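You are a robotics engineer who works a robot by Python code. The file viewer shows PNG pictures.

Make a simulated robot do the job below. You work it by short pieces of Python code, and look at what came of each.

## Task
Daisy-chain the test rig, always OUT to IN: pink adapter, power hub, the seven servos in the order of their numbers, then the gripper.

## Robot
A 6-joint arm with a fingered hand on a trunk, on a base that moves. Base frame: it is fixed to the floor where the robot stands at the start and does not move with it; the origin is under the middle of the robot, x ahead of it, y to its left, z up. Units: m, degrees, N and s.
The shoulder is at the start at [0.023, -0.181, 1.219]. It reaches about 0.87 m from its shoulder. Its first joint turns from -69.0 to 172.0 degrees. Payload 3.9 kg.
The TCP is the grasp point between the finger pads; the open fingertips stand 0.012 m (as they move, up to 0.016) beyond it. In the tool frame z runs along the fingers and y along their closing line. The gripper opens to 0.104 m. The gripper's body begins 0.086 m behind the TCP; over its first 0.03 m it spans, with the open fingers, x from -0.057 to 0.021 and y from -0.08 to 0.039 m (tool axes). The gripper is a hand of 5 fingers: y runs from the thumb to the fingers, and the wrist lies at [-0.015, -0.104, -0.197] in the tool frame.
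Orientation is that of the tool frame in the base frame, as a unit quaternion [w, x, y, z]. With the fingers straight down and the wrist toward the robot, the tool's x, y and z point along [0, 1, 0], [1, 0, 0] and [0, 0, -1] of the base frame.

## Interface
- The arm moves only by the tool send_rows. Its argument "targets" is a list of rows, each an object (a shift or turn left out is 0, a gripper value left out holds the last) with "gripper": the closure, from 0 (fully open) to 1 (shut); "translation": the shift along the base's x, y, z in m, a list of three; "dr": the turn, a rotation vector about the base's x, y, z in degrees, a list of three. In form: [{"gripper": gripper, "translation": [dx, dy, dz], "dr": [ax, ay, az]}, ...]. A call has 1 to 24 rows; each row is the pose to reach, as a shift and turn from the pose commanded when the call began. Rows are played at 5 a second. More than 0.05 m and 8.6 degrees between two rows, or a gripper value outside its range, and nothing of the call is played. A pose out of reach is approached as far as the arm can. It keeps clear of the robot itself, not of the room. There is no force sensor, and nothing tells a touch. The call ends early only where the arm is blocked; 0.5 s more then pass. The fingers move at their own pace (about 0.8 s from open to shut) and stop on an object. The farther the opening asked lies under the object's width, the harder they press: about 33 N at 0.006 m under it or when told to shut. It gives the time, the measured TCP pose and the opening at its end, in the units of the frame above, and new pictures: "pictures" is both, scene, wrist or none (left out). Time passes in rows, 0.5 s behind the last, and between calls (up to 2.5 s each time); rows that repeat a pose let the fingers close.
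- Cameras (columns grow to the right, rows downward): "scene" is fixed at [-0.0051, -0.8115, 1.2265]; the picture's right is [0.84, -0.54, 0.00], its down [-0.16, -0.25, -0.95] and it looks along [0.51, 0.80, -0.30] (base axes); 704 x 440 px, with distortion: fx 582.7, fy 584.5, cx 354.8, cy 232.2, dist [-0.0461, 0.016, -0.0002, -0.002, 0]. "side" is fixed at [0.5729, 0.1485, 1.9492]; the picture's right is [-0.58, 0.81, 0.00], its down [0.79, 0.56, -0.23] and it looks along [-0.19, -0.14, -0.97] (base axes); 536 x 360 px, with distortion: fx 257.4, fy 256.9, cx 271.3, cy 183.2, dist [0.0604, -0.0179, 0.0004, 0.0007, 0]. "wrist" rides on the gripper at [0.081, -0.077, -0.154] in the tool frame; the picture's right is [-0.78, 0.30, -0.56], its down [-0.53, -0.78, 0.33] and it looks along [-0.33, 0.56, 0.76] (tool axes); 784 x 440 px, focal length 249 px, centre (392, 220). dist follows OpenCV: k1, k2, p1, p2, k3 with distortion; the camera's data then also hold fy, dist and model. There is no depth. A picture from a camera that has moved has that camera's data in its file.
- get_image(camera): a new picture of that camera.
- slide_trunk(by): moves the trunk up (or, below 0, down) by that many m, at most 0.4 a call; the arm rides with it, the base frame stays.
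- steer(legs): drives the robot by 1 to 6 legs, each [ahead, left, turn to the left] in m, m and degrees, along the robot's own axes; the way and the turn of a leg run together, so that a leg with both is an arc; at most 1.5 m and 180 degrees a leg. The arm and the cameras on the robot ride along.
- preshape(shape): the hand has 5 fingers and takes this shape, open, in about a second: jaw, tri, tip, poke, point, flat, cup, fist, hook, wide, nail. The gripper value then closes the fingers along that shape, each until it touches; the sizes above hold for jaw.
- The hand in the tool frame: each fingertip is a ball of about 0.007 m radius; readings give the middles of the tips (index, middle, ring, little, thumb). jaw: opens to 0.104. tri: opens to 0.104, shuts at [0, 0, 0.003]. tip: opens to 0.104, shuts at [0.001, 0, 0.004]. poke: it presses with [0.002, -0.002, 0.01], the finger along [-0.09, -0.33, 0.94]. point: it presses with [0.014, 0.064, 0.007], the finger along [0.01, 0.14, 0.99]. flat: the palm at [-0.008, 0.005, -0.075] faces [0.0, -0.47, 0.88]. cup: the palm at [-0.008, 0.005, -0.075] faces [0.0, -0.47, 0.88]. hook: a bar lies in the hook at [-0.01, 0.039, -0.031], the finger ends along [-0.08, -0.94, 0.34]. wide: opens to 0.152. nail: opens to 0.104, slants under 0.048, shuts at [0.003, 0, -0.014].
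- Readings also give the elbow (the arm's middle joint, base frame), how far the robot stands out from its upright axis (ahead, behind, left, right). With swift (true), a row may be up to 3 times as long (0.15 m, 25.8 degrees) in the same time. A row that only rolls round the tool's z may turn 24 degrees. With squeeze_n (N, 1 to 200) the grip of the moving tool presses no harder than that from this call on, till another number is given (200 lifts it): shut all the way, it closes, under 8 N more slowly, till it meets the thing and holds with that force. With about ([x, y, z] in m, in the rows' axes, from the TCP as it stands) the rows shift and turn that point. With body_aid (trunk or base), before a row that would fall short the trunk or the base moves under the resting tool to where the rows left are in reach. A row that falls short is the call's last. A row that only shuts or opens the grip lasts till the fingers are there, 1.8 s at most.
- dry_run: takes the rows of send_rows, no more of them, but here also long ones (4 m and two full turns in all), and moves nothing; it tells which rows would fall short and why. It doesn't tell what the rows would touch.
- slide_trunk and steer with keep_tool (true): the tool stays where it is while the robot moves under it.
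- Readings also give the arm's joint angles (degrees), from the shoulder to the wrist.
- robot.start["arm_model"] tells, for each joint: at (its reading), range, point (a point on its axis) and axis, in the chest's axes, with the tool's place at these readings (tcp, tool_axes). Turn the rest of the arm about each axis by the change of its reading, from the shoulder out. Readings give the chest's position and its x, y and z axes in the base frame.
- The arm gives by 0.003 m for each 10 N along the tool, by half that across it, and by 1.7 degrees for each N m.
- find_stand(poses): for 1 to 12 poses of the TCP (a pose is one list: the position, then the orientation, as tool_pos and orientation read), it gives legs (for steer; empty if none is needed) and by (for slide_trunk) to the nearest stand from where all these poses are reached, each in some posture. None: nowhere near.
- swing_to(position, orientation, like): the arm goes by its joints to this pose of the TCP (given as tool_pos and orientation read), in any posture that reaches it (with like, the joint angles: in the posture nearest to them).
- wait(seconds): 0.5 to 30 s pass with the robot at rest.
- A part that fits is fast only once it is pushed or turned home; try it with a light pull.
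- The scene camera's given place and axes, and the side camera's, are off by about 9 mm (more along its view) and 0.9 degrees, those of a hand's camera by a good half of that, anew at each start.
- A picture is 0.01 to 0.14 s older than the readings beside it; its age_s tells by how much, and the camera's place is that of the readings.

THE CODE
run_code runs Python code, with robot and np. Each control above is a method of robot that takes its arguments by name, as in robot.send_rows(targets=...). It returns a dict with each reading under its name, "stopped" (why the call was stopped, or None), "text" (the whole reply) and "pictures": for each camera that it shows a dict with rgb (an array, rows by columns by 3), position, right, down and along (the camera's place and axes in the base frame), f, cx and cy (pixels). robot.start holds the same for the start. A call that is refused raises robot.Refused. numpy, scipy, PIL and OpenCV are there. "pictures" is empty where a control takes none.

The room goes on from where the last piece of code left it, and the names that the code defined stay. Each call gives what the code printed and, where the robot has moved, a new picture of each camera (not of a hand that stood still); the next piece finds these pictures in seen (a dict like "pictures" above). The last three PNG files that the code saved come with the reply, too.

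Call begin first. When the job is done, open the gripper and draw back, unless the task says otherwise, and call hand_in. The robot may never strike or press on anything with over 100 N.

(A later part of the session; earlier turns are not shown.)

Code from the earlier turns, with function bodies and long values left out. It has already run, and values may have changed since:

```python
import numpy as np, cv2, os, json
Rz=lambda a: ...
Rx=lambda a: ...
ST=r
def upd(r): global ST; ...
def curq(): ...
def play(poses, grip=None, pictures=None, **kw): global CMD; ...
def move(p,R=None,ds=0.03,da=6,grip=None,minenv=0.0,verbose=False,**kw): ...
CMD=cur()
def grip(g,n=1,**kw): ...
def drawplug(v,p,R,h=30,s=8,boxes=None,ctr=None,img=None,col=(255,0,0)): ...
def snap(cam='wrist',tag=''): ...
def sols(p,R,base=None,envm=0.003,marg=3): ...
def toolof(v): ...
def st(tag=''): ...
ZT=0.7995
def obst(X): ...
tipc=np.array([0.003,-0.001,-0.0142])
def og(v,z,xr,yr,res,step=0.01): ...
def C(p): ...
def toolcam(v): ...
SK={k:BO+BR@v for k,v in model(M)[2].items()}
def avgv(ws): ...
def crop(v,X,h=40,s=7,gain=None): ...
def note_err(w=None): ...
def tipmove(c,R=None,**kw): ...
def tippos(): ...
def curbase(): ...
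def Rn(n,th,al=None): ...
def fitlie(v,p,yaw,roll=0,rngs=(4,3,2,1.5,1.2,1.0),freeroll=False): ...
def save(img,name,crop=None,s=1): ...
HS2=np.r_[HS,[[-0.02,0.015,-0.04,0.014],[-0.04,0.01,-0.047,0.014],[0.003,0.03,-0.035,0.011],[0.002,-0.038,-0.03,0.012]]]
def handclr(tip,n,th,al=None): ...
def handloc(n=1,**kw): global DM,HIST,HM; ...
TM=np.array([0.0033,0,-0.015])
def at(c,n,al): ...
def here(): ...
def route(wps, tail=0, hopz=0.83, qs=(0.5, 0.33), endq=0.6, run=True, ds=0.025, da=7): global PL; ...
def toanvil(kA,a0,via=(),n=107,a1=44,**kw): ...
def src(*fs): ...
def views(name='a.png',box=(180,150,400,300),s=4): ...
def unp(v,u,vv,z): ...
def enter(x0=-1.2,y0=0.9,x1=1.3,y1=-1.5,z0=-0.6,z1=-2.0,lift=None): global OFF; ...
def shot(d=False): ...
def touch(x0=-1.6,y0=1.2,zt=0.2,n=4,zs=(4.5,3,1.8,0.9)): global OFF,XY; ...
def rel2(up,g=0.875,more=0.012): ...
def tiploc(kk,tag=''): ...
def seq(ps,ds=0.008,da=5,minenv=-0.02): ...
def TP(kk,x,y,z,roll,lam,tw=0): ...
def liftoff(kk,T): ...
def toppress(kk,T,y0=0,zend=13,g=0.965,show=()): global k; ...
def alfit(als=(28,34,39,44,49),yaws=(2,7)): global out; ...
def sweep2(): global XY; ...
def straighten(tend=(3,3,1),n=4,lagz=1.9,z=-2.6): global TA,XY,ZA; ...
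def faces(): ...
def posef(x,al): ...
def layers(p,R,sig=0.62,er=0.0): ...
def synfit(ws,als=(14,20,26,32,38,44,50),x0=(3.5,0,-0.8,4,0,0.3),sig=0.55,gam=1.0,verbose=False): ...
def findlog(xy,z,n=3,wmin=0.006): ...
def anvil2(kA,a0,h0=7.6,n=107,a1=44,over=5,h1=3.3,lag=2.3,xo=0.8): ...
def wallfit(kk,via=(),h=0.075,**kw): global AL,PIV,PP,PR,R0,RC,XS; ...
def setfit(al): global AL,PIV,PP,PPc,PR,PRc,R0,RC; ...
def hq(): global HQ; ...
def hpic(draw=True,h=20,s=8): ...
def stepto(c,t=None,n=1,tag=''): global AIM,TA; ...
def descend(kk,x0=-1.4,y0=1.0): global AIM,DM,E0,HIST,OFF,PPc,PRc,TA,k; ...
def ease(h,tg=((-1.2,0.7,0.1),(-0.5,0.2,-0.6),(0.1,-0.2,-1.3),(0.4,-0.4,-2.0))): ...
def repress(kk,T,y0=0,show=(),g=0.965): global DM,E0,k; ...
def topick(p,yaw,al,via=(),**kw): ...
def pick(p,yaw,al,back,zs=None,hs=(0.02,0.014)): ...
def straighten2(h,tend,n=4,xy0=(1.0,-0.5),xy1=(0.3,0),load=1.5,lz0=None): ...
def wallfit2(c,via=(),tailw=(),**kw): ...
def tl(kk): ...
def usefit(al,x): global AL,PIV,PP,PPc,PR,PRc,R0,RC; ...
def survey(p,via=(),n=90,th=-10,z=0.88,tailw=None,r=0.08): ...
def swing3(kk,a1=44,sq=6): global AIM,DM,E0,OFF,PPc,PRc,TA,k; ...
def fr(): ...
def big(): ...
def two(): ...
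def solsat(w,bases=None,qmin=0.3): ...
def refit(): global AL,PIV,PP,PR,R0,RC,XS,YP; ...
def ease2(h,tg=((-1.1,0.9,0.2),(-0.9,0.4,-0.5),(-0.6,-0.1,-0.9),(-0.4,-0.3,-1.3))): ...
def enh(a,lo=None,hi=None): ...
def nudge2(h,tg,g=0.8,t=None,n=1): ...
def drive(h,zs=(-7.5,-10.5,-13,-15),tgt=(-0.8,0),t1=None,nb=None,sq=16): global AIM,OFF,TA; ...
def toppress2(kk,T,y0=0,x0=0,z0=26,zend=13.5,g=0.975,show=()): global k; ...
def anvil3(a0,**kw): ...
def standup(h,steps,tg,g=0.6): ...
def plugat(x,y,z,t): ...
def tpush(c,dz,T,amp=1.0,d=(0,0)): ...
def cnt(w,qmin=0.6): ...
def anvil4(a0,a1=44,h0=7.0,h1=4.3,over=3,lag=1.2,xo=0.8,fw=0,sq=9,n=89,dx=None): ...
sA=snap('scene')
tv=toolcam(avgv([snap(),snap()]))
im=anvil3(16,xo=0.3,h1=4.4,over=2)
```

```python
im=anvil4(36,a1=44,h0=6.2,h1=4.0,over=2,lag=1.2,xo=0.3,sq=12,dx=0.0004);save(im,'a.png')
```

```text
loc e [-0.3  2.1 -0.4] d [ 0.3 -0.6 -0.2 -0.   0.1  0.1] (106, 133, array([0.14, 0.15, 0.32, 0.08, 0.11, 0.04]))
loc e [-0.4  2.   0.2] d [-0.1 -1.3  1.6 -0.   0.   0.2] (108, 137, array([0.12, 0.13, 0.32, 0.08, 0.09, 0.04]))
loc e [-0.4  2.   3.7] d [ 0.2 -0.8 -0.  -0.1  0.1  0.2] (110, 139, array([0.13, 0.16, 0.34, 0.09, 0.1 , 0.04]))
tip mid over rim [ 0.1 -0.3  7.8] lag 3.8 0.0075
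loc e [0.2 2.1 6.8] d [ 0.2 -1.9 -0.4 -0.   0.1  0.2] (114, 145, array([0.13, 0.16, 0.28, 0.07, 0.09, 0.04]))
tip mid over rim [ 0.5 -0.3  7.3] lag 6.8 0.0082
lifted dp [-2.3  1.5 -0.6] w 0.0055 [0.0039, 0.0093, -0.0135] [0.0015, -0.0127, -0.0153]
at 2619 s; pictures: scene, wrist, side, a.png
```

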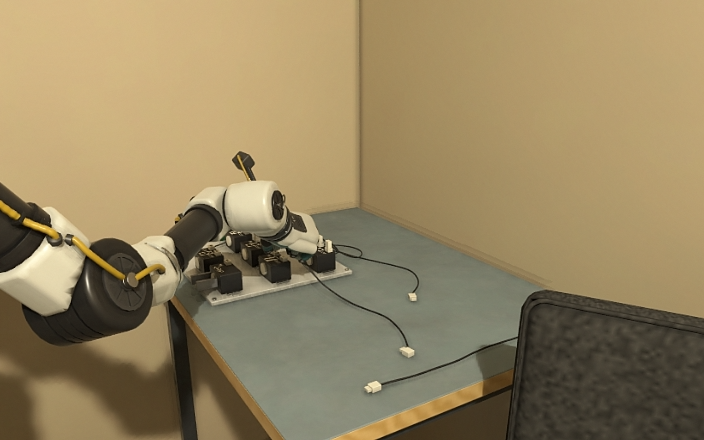

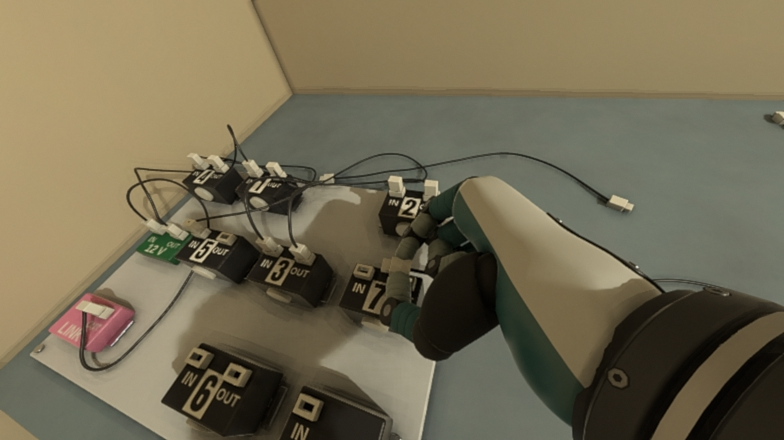

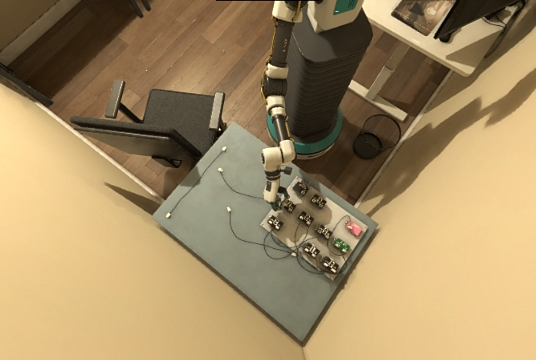

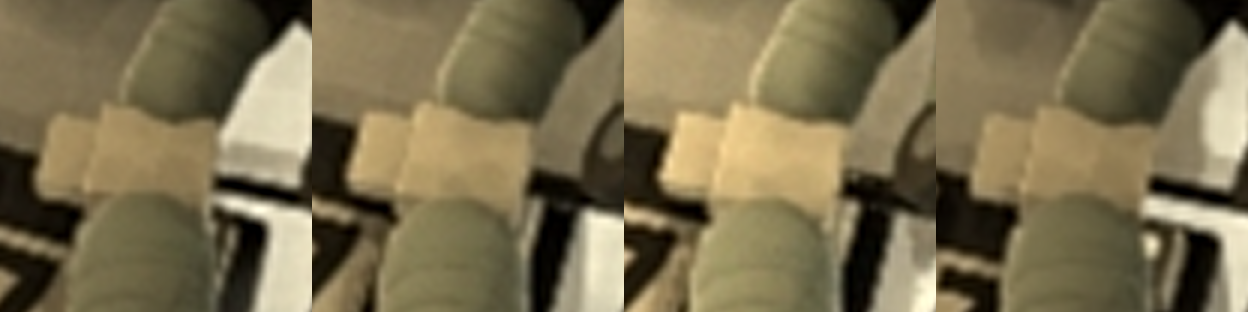

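```python
im=anvil4(38,a1=44,h0=7.0,h1=4.2,over=2,lag=1.2,xo=0.3,sq=12,dx=0.0034);save(im,'a.png')
```

```text
loc e [-0.8  1.6  1. ] d [ 0.5 -0.9 -0.7 -0.1  0.1  0.1] (102, 130, array([0.16, 0.16, 0.41, 0.11, 0.12, 0.04]))
loc e [-1.   1.7  0.3] d [-0.9 -1.   0.2 -0.   0.1  0.1] (107, 138, array([0.12, 0.15, 0.33, 0.09, 0.11, 0.04]))
loc e [0.1 0.9 4.1] d [-0.3  0.3 -0.6 -0.1  0.1  0.2] (110, 139, array([0.11, 0.14, 0.32, 0.09, 0.1 , 0.03]))
tip mid over rim [ 1. -1.  8.] lag 3.5 0.0066
loc e [0.3 0.9 7.2] d [ 0.4 -0.3  0.1  0.1  0.1  0.1] (110, 138, array([0.11, 0.15, 0.33, 0.1 , 0.1 , 0.04]))
tip mid over rim [ 1.2 -1.2  7.3] lag 6.6 0.0068
lifted dp [-0.6  1.3 -0.2] w 0.0056 [0.0037, 0.009, -0.0124] [0.0019, -0.0136, -0.0152]
at 2629 s; pictures: scene, wrist, side, a.png
```

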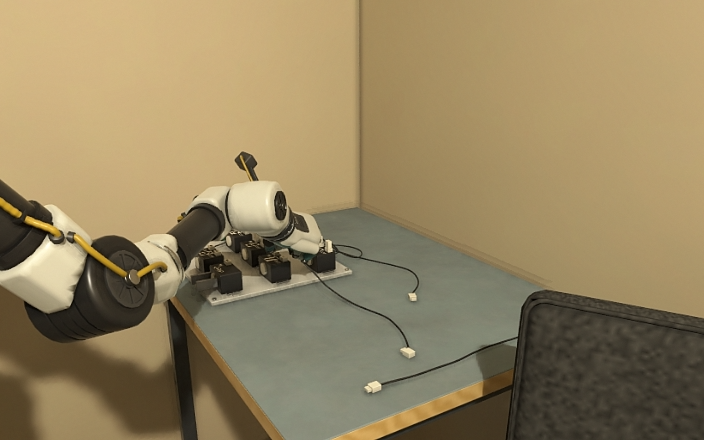

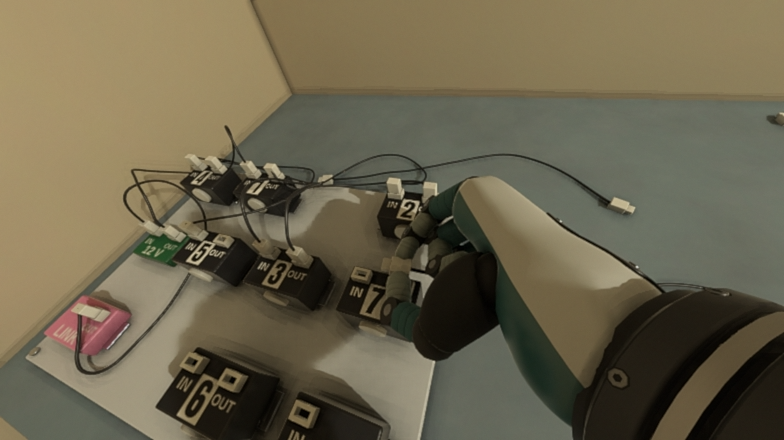

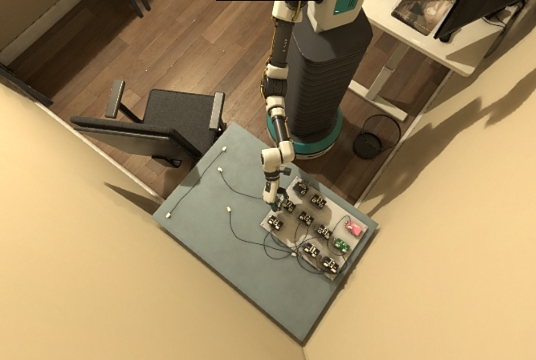

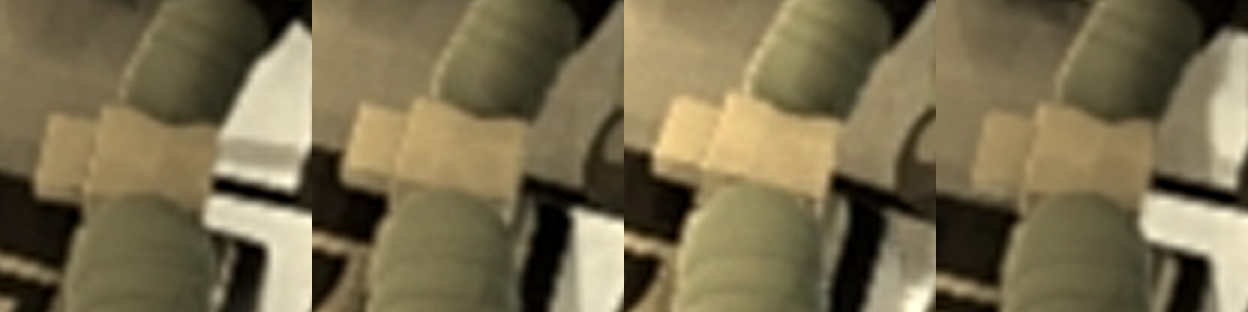

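```python
def anvil5(a0=40,a1=44,h0=7.5,h1=3.9,xo=0.3,g=0.905,sq=12,n=89,dx=None,rock=0):
    T_=np.array(ST['fingertips'])[[0,4]];ym=(T_[0,1]+T_[1,1])/2
    A=SK['7O']+[-ym if dx is None else dx,0,0];nn=Rz(n)[:,0];c=A-nn*xo/1000;e=np.zeros(3)
    pos=lambda h,al:at(c+[0,0,h/1000]-e,n,al)
    def rep_(tag):
        tp_,tR_,v2=handloc();h=(tp_+tR_@TM-A)*1000;print(tag,'tip mid over rim',np.round(h,1),'lag',round((tp_-CMD[0]-e)[2]*1000,1),ST['grip_width']);ims.append(crop(v2,tp_+tR_@TM,26,6)[0]);return h
    move(*pos(h0+14,a0),ds=0.012,minenv=-0.005)
    tp_,tR_,v2=handloc();e=tp_-CMD[0];ims=[]
    move(*pos(h0+4,a0),ds=0.006,minenv=-0.01);tp_,tR_,v2=handloc();e=0.5*(e+tp_-CMD[0])
    play([pos(h0+1.5,a0),pos(h0-0.5,a0)]);grip(1.0,3,squeeze_n=4)
    m=int(max(2,(a1+1-a0)/4));play([pos(h0-1.5-1.0*s,a0+(a1+1-a0)*s) for s in np.linspace(0,1,m+1)[1:]]);rep_('loaded')
    play([(*pos(h1+0.3,a1),g),(*pos(h1-0.5,a1),g),(*pos(h1-0.5,a1),g)]);h=rep_('opened')
    if abs(h[2]-h1)>0.5: play([pos(h1-0.5-np.clip(h[2]-h1,-1,2),a1)]);rep_('again')
    grip(1.0,4,squeeze_n=sq);rep_('shut')
    move(CMD[0]+[0,0,0.022],ds=0.005,minenv=-0.03);st('lifted');tv=toolcam(avgv([snap(),snap()]))
    return np.hstack(ims[-3:]+[crop(tv,TM,26,6)[0]])
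im=anvil5();save(im,'a.png')
```

```text
loc e [-0.5  1.9  0.6] d [ 1.  -0.5  0.6 -0.   0.   0.2] (108, 138, array([0.14, 0.16, 0.31, 0.07, 0.09, 0.04]))
loc e [-0.8  1.5  0.5] d [ 0.5 -0.6  0.3 -0.   0.1  0. ] (108, 138, array([0.12, 0.15, 0.28, 0.07, 0.1 , 0.04]))
loc e [-0.2  1.2  1.6] d [ 0.5 -0.4  0.3 -0.1  0.1  0.1] (124, 155, array([0.12, 0.14, 0.33, 0.09, 0.09, 0.04]))
loaded tip mid over rim [ 0.5 -0.8  6. ] lag 1.1 0.0058
loc e [-1.2  1.9  0.5] d [ 0.1 -0.8 -0.4 -0.   0.1  0. ] (111, 143, array([0.12, 0.15, 0.28, 0.07, 0.09, 0.04]))
opened tip mid over rim [-0.5 -0.1  3.4] lag 0.0 0.0112
loc e [-1.6  1.9  1. ] d [ 0.1 -0.8 -0.4 -0.   0.   0. ] (115, 147, array([0.12, 0.15, 0.28, 0.07, 0.08, 0.04]))
shut tip mid over rim [-0.8 -0.1  3.9] lag 0.5 0.0064
lifted dp [-2.4  1.7  1.1] w 0.0001 [0.0053, 0.0041, -0.012] [0.0018, -0.0053, -0.0131]
at 2638 s; pictures: scene, wrist, side, a.png
```

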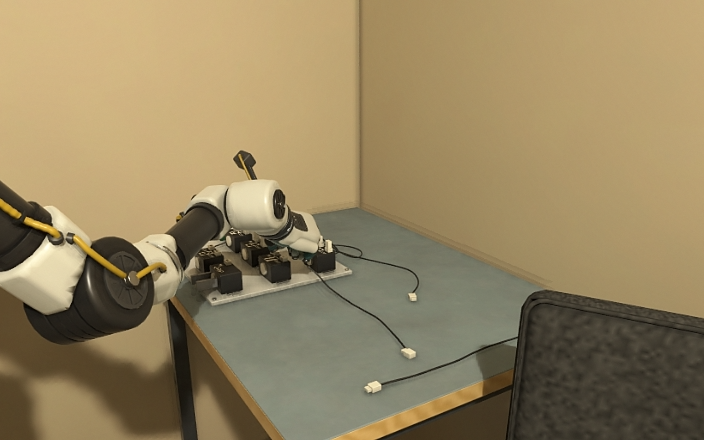

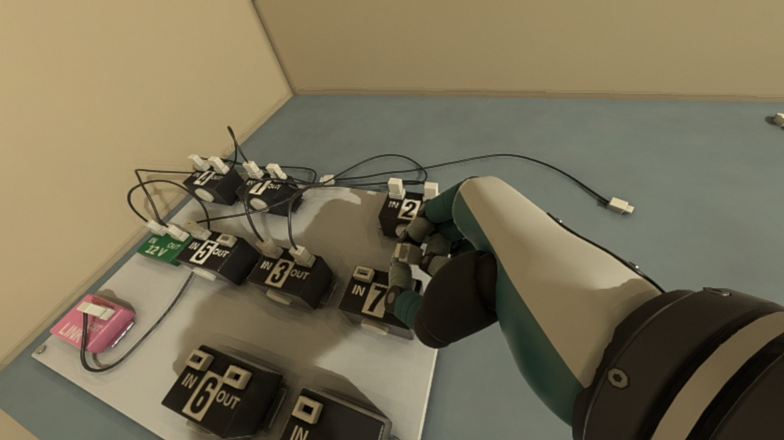

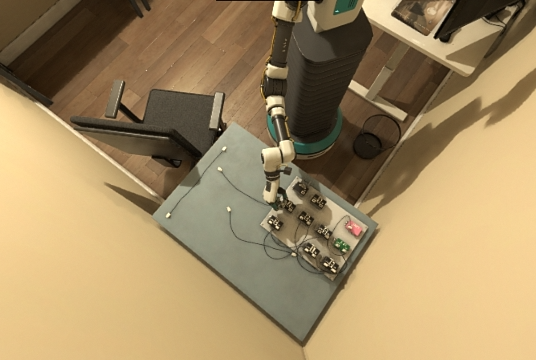

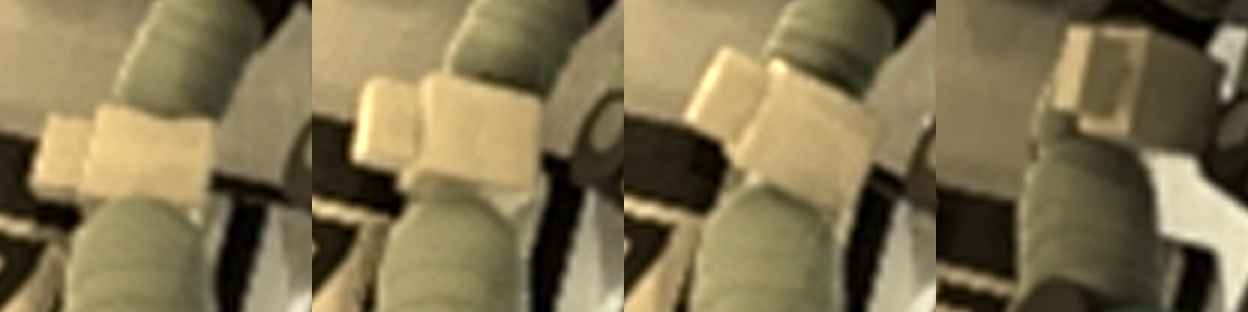

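```python
tv=toolcam(avgv([snap(),snap(),snap()]));s0=snap('scene')
save(np.hstack([enh(crop(tv,TM,45,7)[0]),cv2.resize(s0['rgb'][220:310,260:350],(630,630),interpolation=cv2.INTER_CUBIC)]),'a.png');print(np.round(here(),3))
for w_ in ([0.42,0.03,0.875,89,-44],[0.42,-0.0,0.84,89,-35],[0.42,-0.0,0.815,89,-26]): print(handclr(w_[:3],w_[3],w_[4],0))
```

```text
[  0.422   0.097   0.875  89.    -44.   ]
(np.float64(0.05522403552137091), 9)
(np.float64(0.028704400289584), 9)
(np.float64(0.01213048540668228), 9)
at 2638 s; pictures: a.png
```

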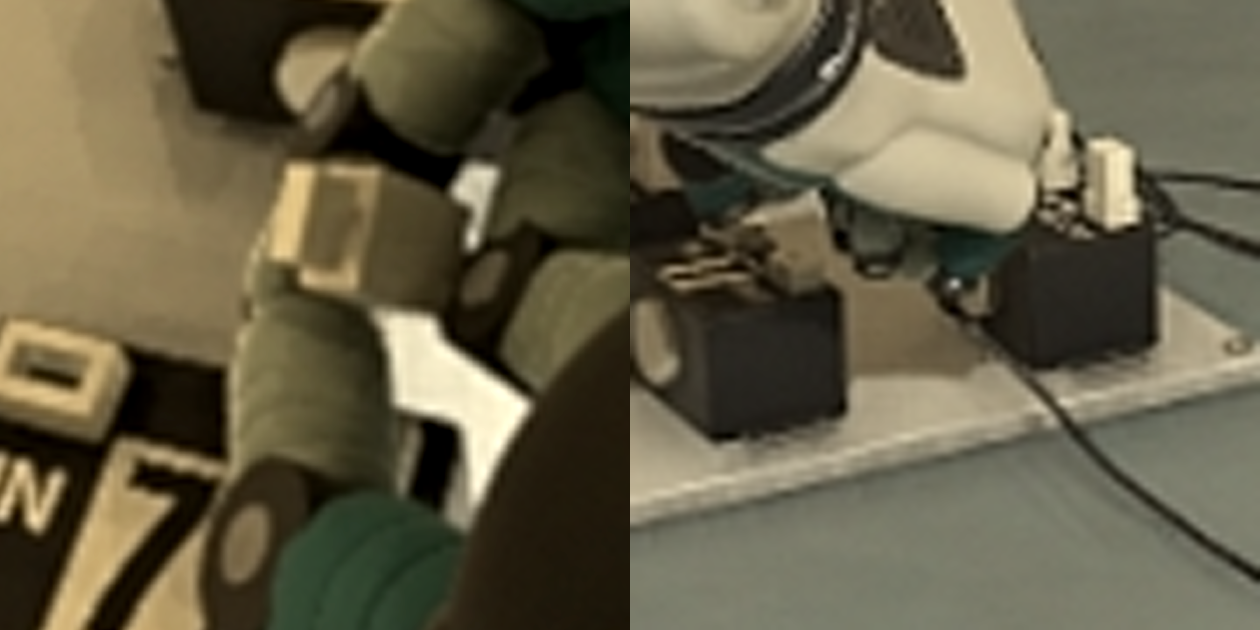

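```python
route([[0.42,0.05,0.875,89,-44],[0.42,0.01,0.85,89,-40],[0.42,0.0,0.812,89,-32]],hopz=0.95,ds=0.012,da=4);st()
a1=crop(toolcam(avgv([snap(),snap()])),TM,45,5)[0]
grip(0.9,2,squeeze_n=5);grip(0.77,3);st();a2=crop(toolcam(avgv([snap(),snap()])),TM,45,5)[0]
save(np.hstack([a1,a2]),'a.png')
```

```text
same stand, u 1.3
planned in 0 s
 dp [-0.6  0.8  1.1] w 0.0001 [0.0048, 0.0046, -0.0138] [0.0023, -0.0041, -0.0147]
 dp [-0.6  0.7  1.1] w 0.0261 [0.001, 0.0198, -0.0136] [0.0029, -0.0212, -0.0152]
at 2645 s; pictures: scene, wrist, side, a.png
```

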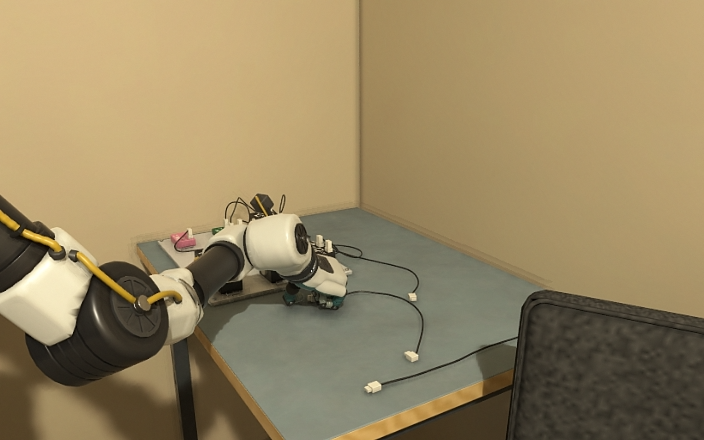

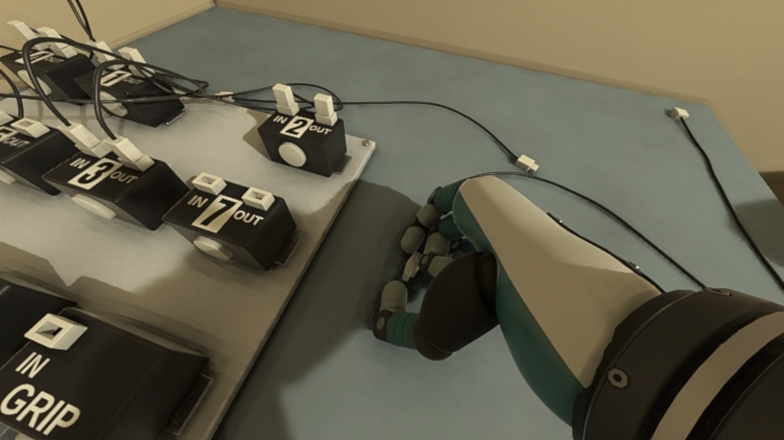

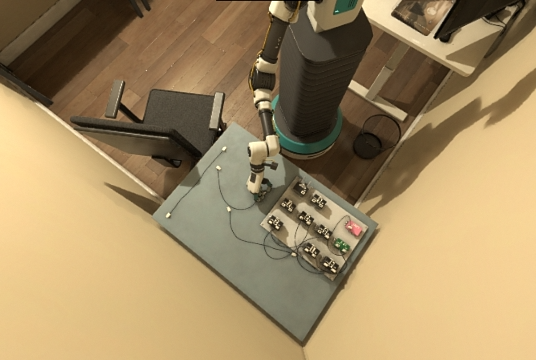

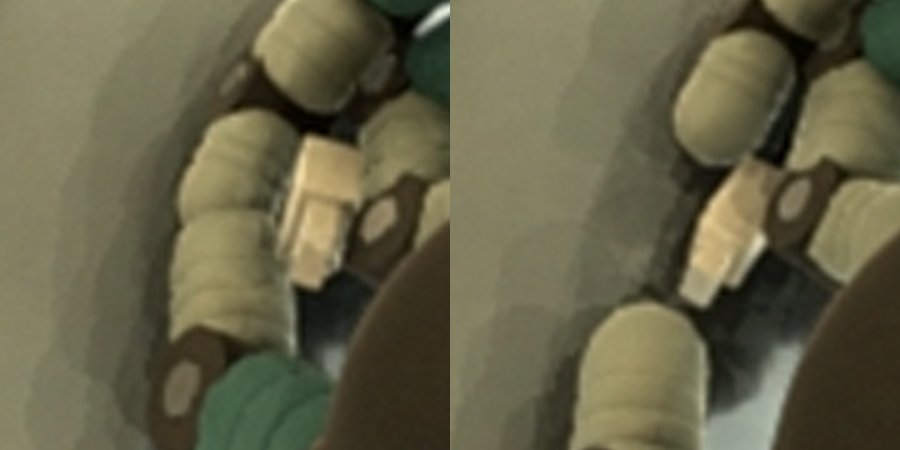

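```python
c=tippos();tipmove(c+[0,0,0.015],ds=0.004,minenv=-0.02);a1=crop(toolcam(avgv([snap(),snap()])),TM,45,5)[0]
route([[c[0],c[1]-0.01,0.86,100,-20]],hopz=0.95,ds=0.012,da=4)
v=C(avgv([snap(),snap()]));save(og(v,ZT+0.005,(0.37,0.49),(-0.07,0.05),0.00018),'a.png');save(a1,'b.png')
```

```text
same stand, u 1.3
planned in 0 s
at 2648 s; pictures: scene, wrist, side, a.png, b.png
```

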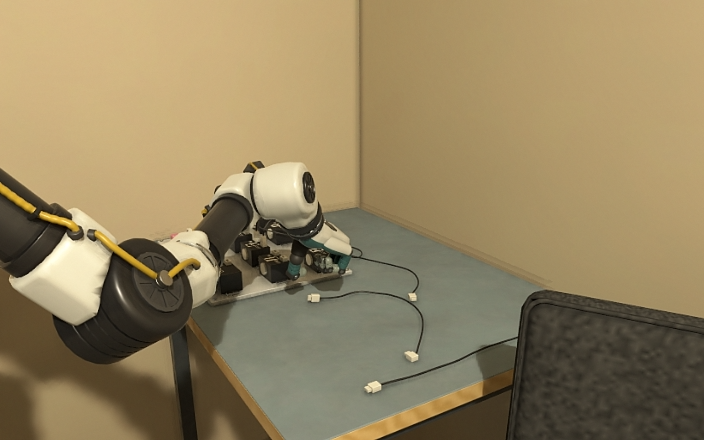

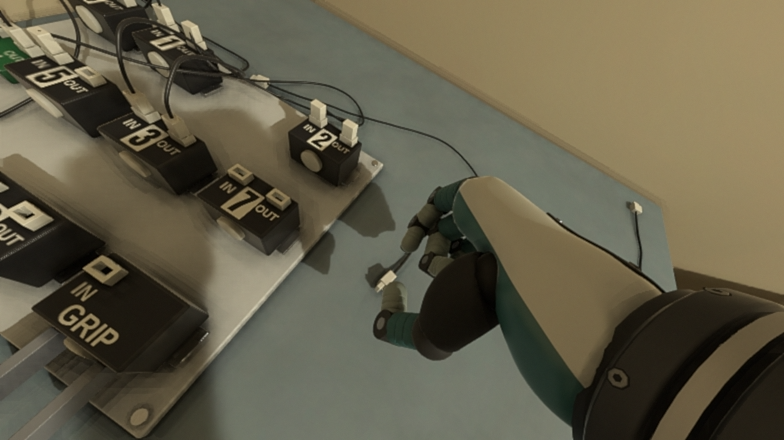

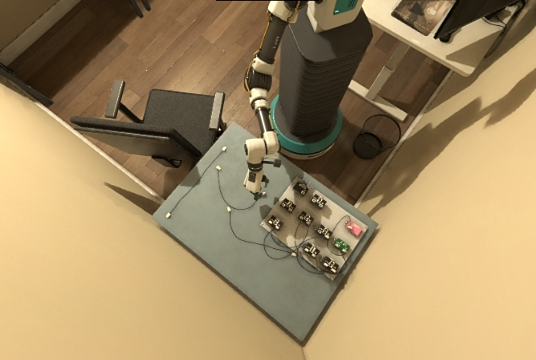

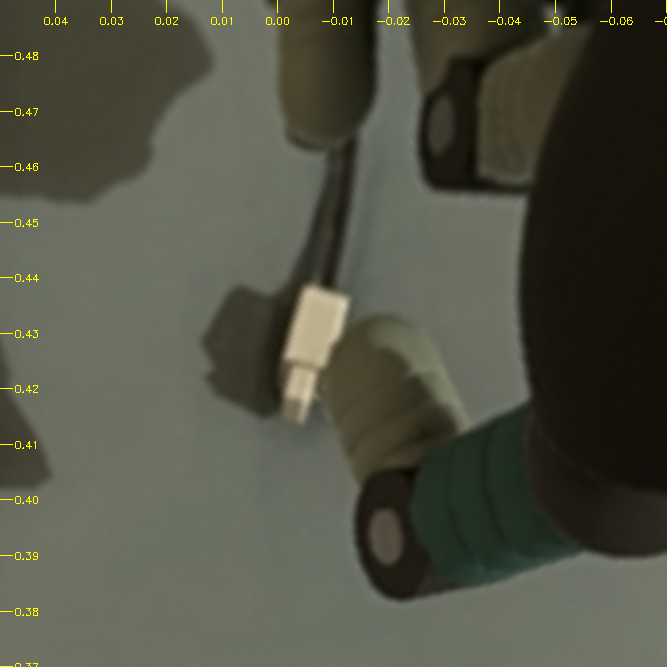

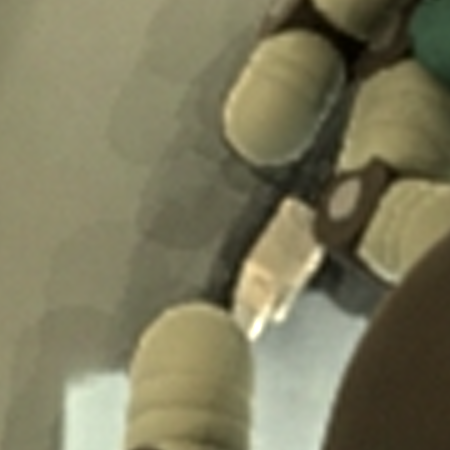

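```python
p=np.array([0.430,-0.006,ZT+0.006])
route([[0.43,-0.006,0.86,135,-20],[0.431,-0.006,0.835,168,-20],[0.431,-0.02,0.812,168,-20]],tail=1,hopz=0.85)
v=C(avgv([snap(),snap()]));note_err();save(og(v,ZT+0.010,(0.40,0.46),(-0.035,0.025),0.0001,step=0.005),'a.png');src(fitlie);print(curbase())
```

```text
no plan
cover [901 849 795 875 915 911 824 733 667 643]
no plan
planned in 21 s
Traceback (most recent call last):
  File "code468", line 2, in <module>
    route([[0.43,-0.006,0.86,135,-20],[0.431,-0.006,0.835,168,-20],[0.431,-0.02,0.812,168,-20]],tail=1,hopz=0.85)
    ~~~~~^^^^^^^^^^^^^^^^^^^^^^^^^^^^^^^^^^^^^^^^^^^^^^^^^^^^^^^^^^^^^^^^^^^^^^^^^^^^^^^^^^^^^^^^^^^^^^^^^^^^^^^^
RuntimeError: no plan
at 2648 s; pictures: none, as the robot has not moved
```

```python
route([[0.43,-0.01,0.92,115,-15],[0.43,-0.006,0.90,160,-15],[0.431,-0.006,0.835,168,-20],[0.431,-0.02,0.812,168,-20]],tail=1,hopz=0.85)
v=C(avgv([snap(),snap()]));save(og(v,ZT+0.010,(0.40,0.46),(-0.035,0.025),0.0001,step=0.005),'a.png');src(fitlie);print(curbase());st()
```

```text
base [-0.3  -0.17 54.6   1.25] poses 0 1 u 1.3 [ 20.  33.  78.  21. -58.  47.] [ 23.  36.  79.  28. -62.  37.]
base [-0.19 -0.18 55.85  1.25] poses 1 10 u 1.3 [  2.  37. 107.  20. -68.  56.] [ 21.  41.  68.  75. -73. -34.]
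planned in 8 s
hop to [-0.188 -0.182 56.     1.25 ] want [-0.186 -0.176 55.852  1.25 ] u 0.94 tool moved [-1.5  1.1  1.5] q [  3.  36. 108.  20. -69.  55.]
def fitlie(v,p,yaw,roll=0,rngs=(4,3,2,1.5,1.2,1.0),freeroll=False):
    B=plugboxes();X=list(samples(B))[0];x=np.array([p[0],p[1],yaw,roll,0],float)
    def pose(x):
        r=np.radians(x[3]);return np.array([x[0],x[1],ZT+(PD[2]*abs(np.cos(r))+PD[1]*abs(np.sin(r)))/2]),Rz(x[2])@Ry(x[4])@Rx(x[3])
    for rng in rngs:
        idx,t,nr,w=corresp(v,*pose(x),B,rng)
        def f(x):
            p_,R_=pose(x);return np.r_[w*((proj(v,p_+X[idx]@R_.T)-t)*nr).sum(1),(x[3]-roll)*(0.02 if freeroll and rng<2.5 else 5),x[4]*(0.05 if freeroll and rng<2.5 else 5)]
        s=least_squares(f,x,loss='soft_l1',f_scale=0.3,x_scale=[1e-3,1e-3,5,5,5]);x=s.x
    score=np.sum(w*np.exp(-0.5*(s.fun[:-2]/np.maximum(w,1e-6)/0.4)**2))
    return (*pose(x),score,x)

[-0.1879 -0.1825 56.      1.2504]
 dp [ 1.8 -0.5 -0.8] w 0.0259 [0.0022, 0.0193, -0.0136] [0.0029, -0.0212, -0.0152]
at 2657 s; pictures: scene, wrist, side, a.png
```

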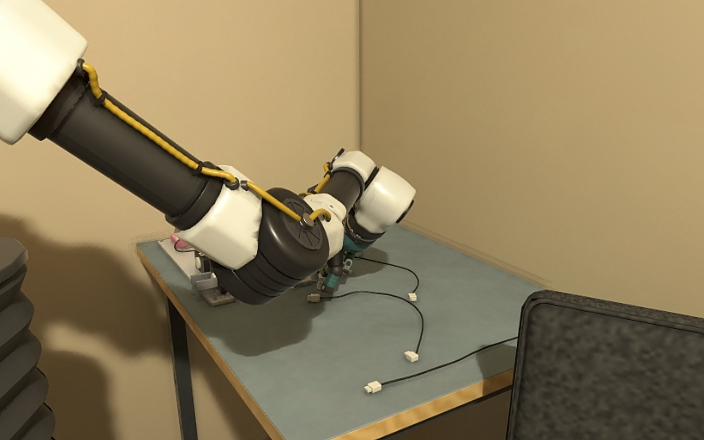

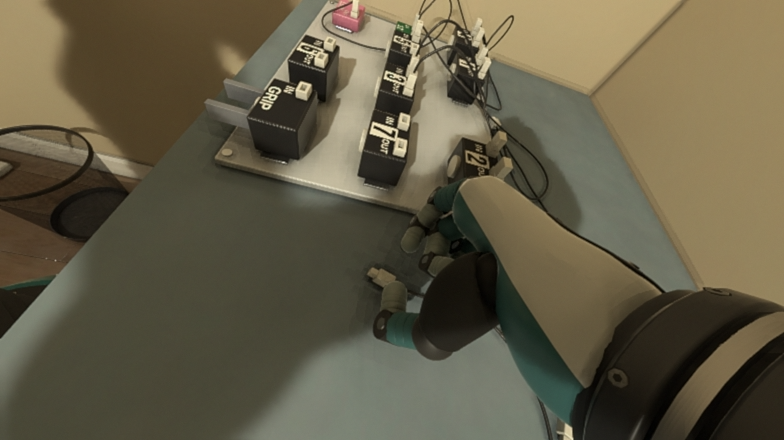

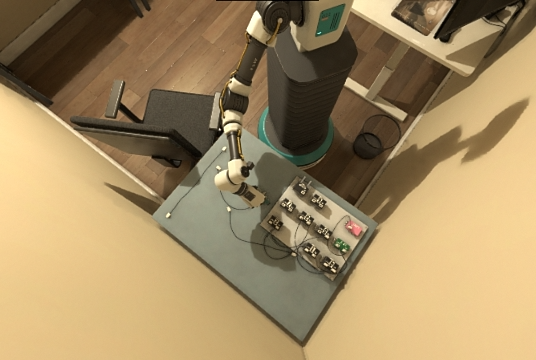

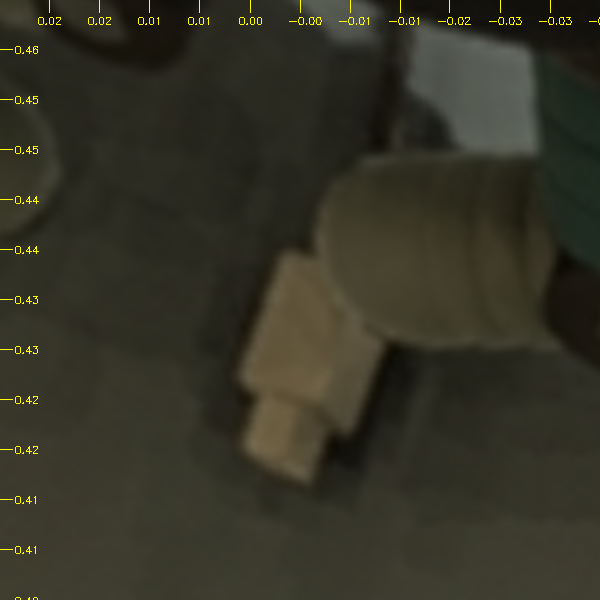

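```python
R_=Rn(164,-16,0);d=Rz(254)[:,0];c=np.array([0.4265,-0.0045,ZT+0.0145])
tipmove(c+[0,0,0.008],R_,ds=0.008,minenv=-0.01);tipmove(c+0.004*d,R_,ds=0.004,minenv=-0.01);ims=[crop(toolcam(avgv([snap(),snap()])),TM,45,4)[0]]
for s in (0.012,0.018):
    tipmove(c+s*d,R_,ds=0.003,minenv=-0.01);ims.append(crop(toolcam(avgv([snap(),snap()])),TM,45,4)[0])
save(np.hstack([enh(i) for i in ims]),'a.png')
```

```text
at 2661 s; pictures: scene, wrist, side, a.png
```

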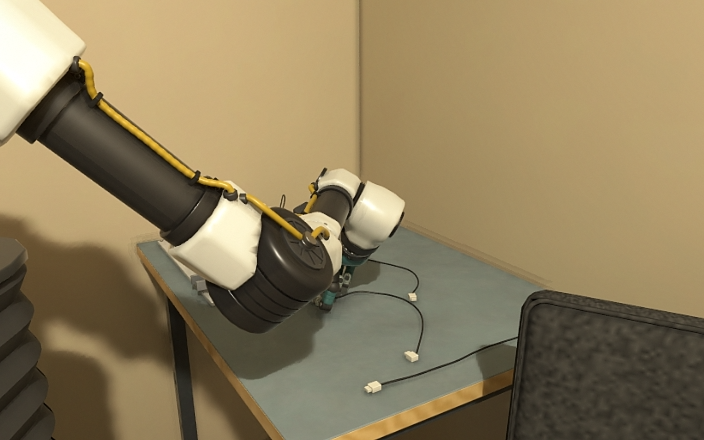

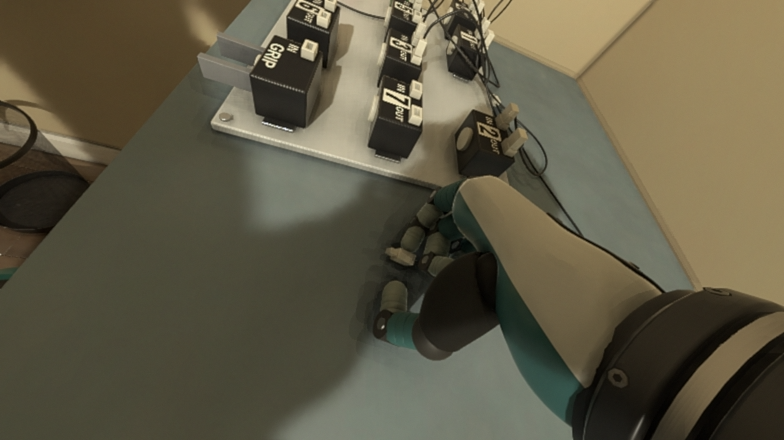

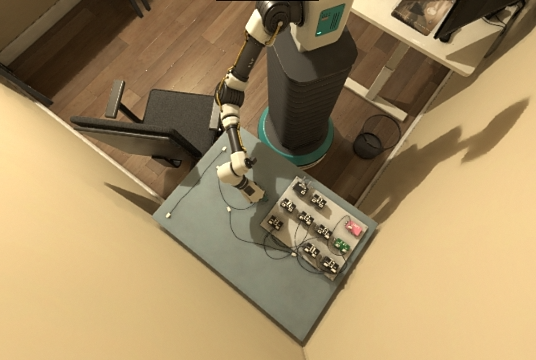

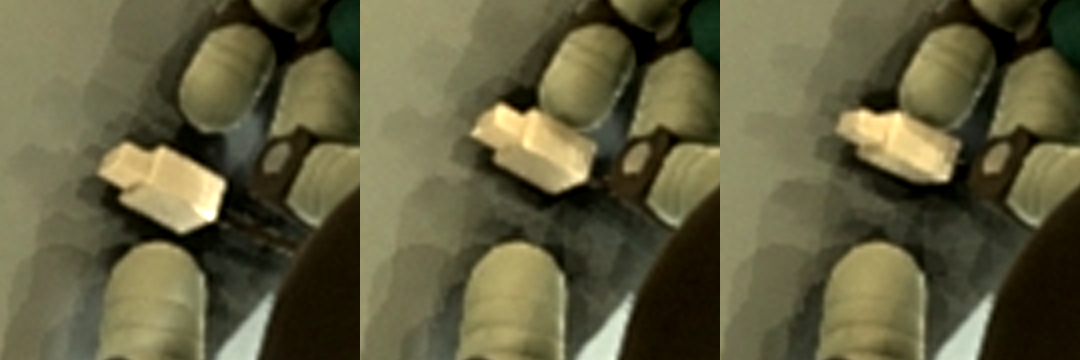

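```python
ims=[]
for s,dz in ((0.023,-0.0005),(0.028,-0.001)):
    tipmove(c+s*d+[0,0,dz],R_,ds=0.0025,minenv=-0.01);ims.append(crop(toolcam(avgv([snap(),snap()])),TM,45,4)[0])
tipmove(c+0.018*d+[0,0,0.012],R_,ds=0.006,minenv=-0.01);ims.append(crop(toolcam(avgv([snap(),snap()])),TM,45,4)[0])
save(np.hstack([enh(i) for i in ims]),'a.png')
```

```text
at 2664 s; pictures: scene, wrist, side, a.png
```

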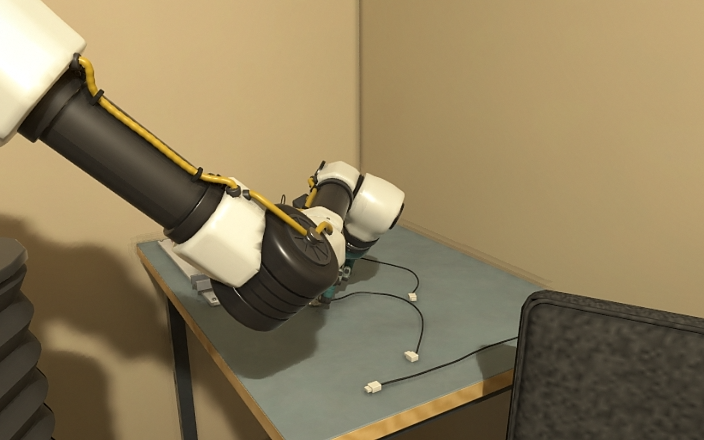

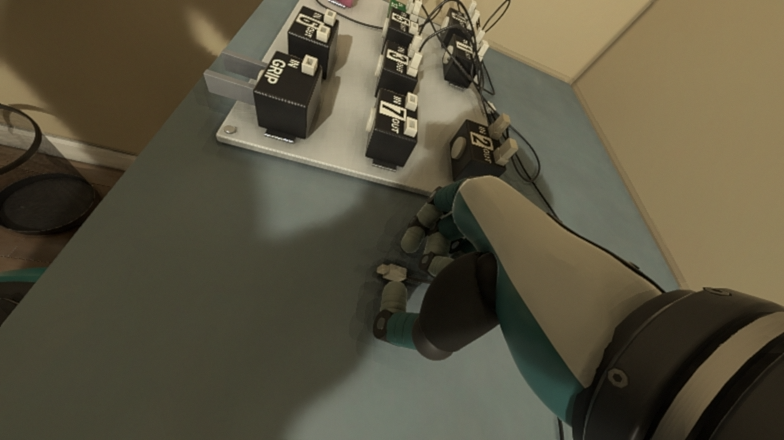

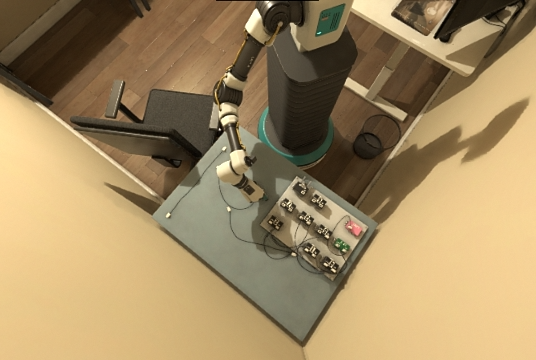

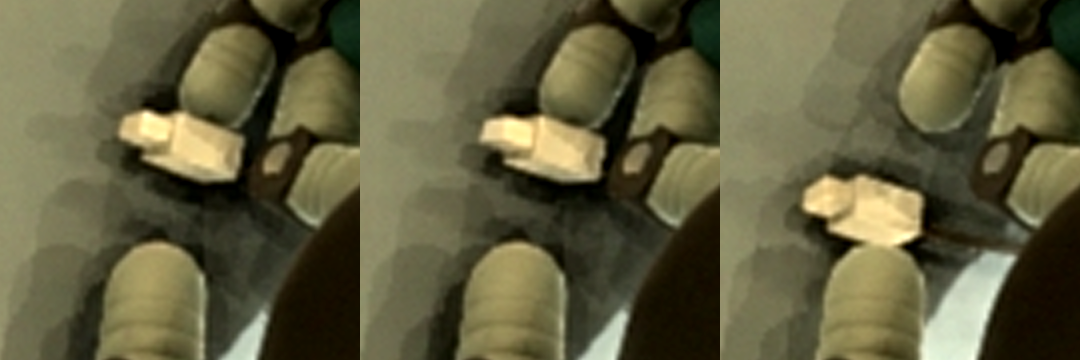

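```python
w=avgv([snap(),snap()]);v=C(w);c0=tippos()
best=max([fitlie(v,[c0[0]+dx,c0[1]+dy],yw,90) for dx in (-0.003,0,0.003) for dy in (-0.003,0,0.003) for yw in (170,185)],key=lambda x:x[2]);print(best[0],best[2],best[3]);a0=drawplug(v,best[0],best[1],h=45,s=4)
p=best[0];yaw=best[3][2];note_err(w)
R_=Rn(yaw,-16,0);d=Rz(yaw-90)[:,0];c=np.r_[p[:2],ZT+0.0155]-(toolof(w)[0]-CMD[0])*[1,1,0]
tipmove(c+[0,0,0.010],R_,ds=0.008,minenv=-0.01);tipmove(c+0.005*d,R_,ds=0.004,minenv=-0.01);ims=[a0]
for s in (0.013,0.019):
    tipmove(c+s*d,R_,ds=0.003,minenv=-0.01);ims.append(crop(toolcam(avgv([snap(),snap()])),TM,45,4)[0])
save(np.hstack([enh(i) for i in ims]),'a.png')
```

```text
[ 0.4237 -0.0196  0.8055] 60.75093901834743 [  0.4237  -0.0196 170.7749  89.9994  -0.0086]
at 2668 s; pictures: scene, wrist, side, a.png
```

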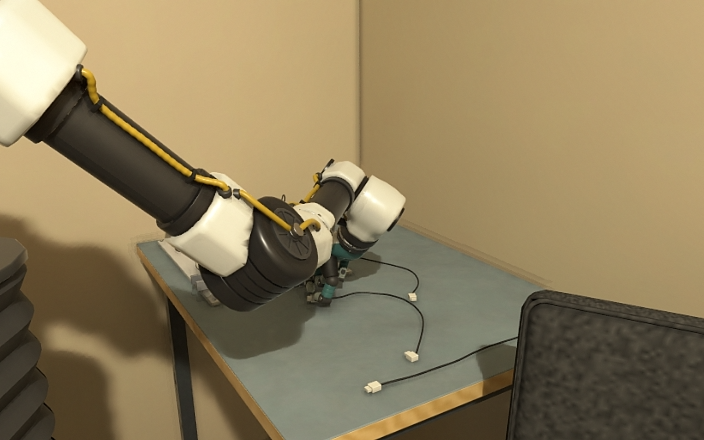

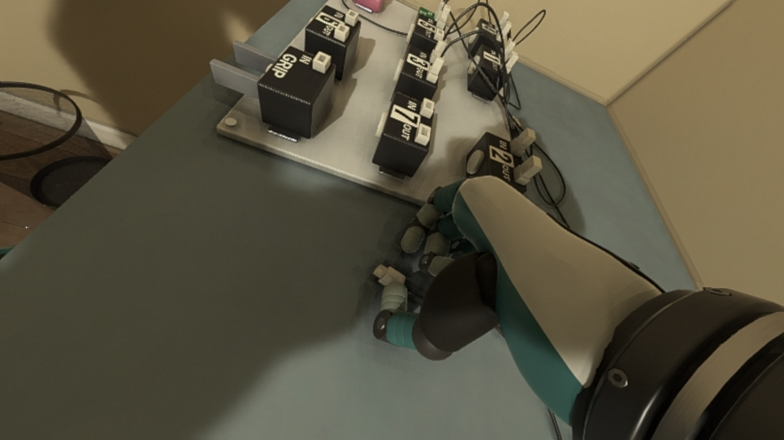

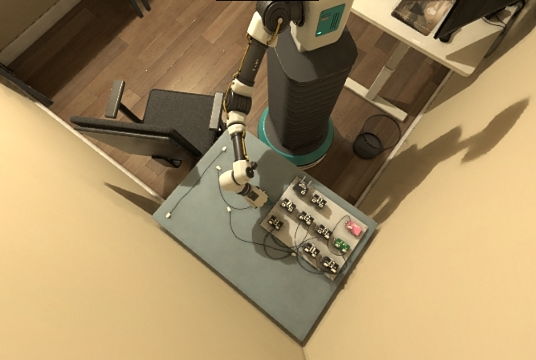

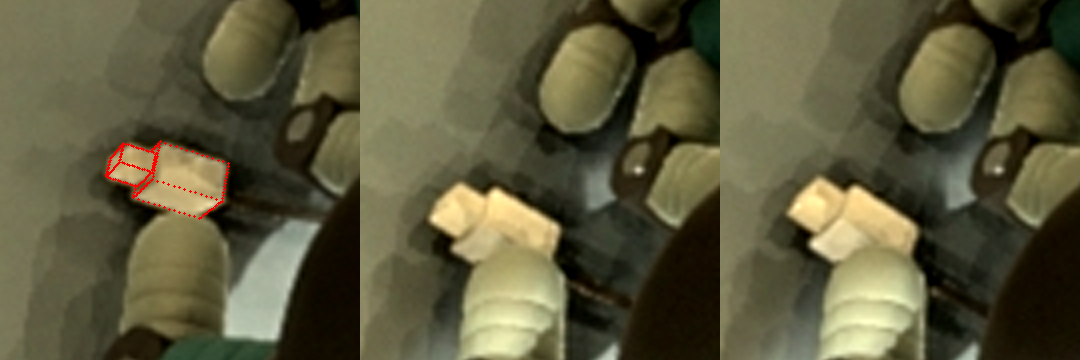

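```python
tipmove(c+0.008*d+[0,0,0.012],R_,ds=0.006,minenv=-0.01)
w=avgv([snap(),snap()]);v=C(w);c0=tippos()
best=max([fitlie(v,[c0[0]+dx,c0[1]+dy],yw,90) for dx in (-0.003,0,0.003) for dy in (-0.003,0,0.003) for yw in (155,170)],key=lambda x:x[2]);print(best[0],best[2],best[3]);save(enh(drawplug(v,best[0],best[1],h=45,s=6)),'a.png')
def Rr(n,th,roll): return Rz(n)@Rx(roll)@Rz(-n)@Rn(n,th,0)
def minh(R):
    X=(HS2[:,:3]-tipc)@R.T;z=X[:,2]-HS2[:,3];return -z.min()*1000,int(z.argmin())
for th in (0,-15,-30,20):
    print(th,[(r,round(minh(Rr(170,th,r))[0],1)) for r in (-70,-55,-45,-30,-15,0,15,30,45,55,70)])
```

```text
[ 0.4237 -0.0096  0.8055] 41.95162626185851 [  0.4237  -0.0096 160.4982  90.0108  -0.0063]
0 [(-70, np.float64(63.4)), (-55, np.float64(33.2)), (-45, np.float64(27.0)), (-30, np.float64(16.8)), (-15, np.float64(6.3)), (0, np.float64(-3.8)), (15, np.float64(-1.1)), (30, np.float64(8.5)), (45, np.float64(18.2)), (55, np.float64(24.5)), (70, np.float64(33.0))]
-15 [(-70, np.float64(66.6)), (-55, np.float64(33.7)), (-45, np.float64(27.6)), (-30, np.float64(17.5)), (-15, np.float64(7.1)), (0, np.float64(-3.0)), (15, np.float64(-0.2)), (30, np.float64(9.1)), (45, np.float64(18.7)), (55, np.float64(24.9)), (70, np.float64(33.3))]
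-30 [(-70, np.float64(72.7)), (-55, np.float64(39.2)), (-45, np.float64(28.8)), (-30, np.float64(19.1)), (-15, np.float64(8.8)), (0, np.float64(7.1)), (15, np.float64(10.2)), (30, np.float64(13.5)), (45, np.float64(20.2)), (55, np.float64(26.1)), (70, np.float64(34.0))]
20 [(-70, np.float64(64.1)), (-55, np.float64(33.6)), (-45, np.float64(27.4)), (-30, np.float64(17.3)), (-15, np.float64(6.9)), (0, np.float64(-3.2)), (15, np.float64(0.1)), (30, np.float64(9.6)), (45, np.float64(19.1)), (55, np.float64(25.2)), (70, np.float64(33.4))]
at 2669 s; pictures: scene, wrist, side, a.png
```

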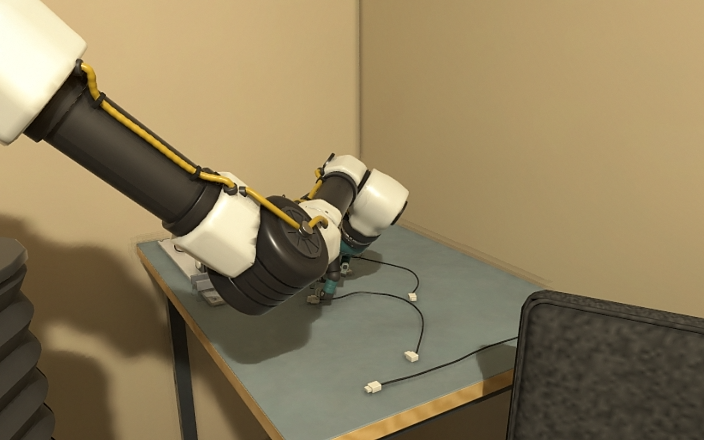

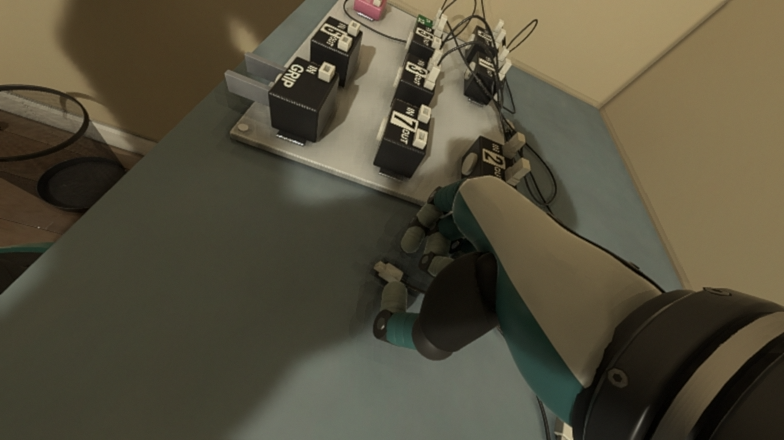

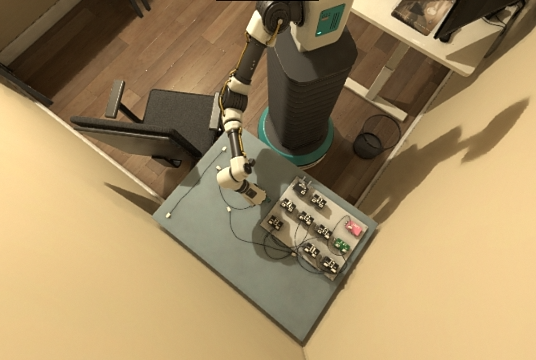

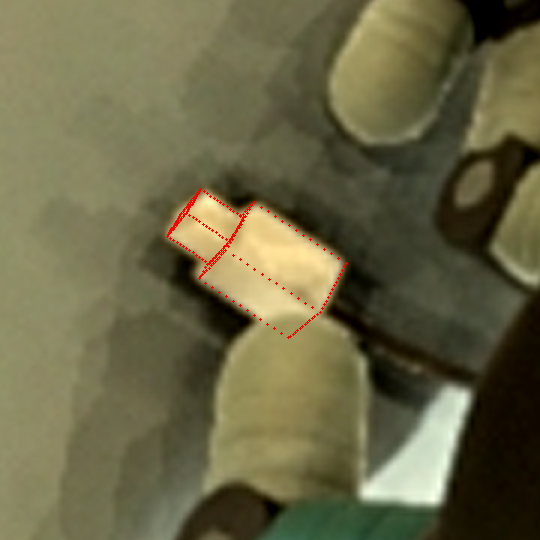

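```python
p=best[0];yaw=best[3][2];e=(toolof(w)[0]-CMD[0]);R_=Rn(yaw,-10,0);nn=Rz(yaw)[:,0]
c=np.r_[p[:2],ZT+0.018]-e-0.0005*nn;tipmove(c,R_,ds=0.006,minenv=-0.01)
w=avgv([snap(),snap()]);v=C(w);b2=fitlie(v,p,yaw,90);e=(toolof(w)[0]-CMD[0]);p=b2[0];print(p,b2[2],e*1000)
c=np.r_[p[:2],ZT+0.0078]-e-0.0005*nn;tipmove(c,R_,ds=0.004,minenv=-0.02);a1=crop(toolcam(avgv([snap(),snap()])),TM,30,6)[0]
grip(0.88,3,squeeze_n=5);grip(1.0,4,squeeze_n=8);st('shut');move(CMD[0]+[0,0,0.015],ds=0.005,minenv=-0.03);st('up')
a2=crop(toolcam(avgv([snap(),snap()])),TM,30,6)[0];save(np.hstack([enh(a1),enh(a2)]),'a.png')
for roll,z in ((0,0.85),(40,0.85),(70,0.85),(45,0.82)):
    R=Rr(yaw,-10,roll);P_=np.array([0.40,-0.08,z])-R@tipc;print(roll,[np.round(q) for q in sols(P_,R)][:2],(obst(P_+HS2[:,:3]@R.T)-HS2[:,3]).min())
```

```text
[ 0.4248 -0.0105  0.8055] 64.76271542435137 [ 0.1602 -0.0948 -1.2549]
shut dp [ 0.8 -0.5 -0.9] w 0.0044 [0.0038, 0.0085, -0.0139] [0.0032, -0.0114, -0.0163]
up dp [ 0.6  0.6 -0.6] w 0.0045 [0.0038, 0.0085, -0.0139] [0.0029, -0.0111, -0.0146]
0 [array([ -5.,  60.,  76., -87.,  50., 141.]), array([ -9.,  61., 101.,  74., -49.,  -8.])] 0.05388631431992598
40 [array([  30.,   43.,   59., -138.,  101.,  152.]), array([  28.,   32.,   76.,   36., -109.,  -14.])] 0.035265239439815535
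70 [] 0.01737546980337291
45 [array([  34.,   39.,   50., -146.,  100.,  149.]), array([  32.,   27.,   65.,   28., -108.,  -19.])] 0.0020640659818733746
at 2675 s; pictures: scene, wrist, side, a.png
```

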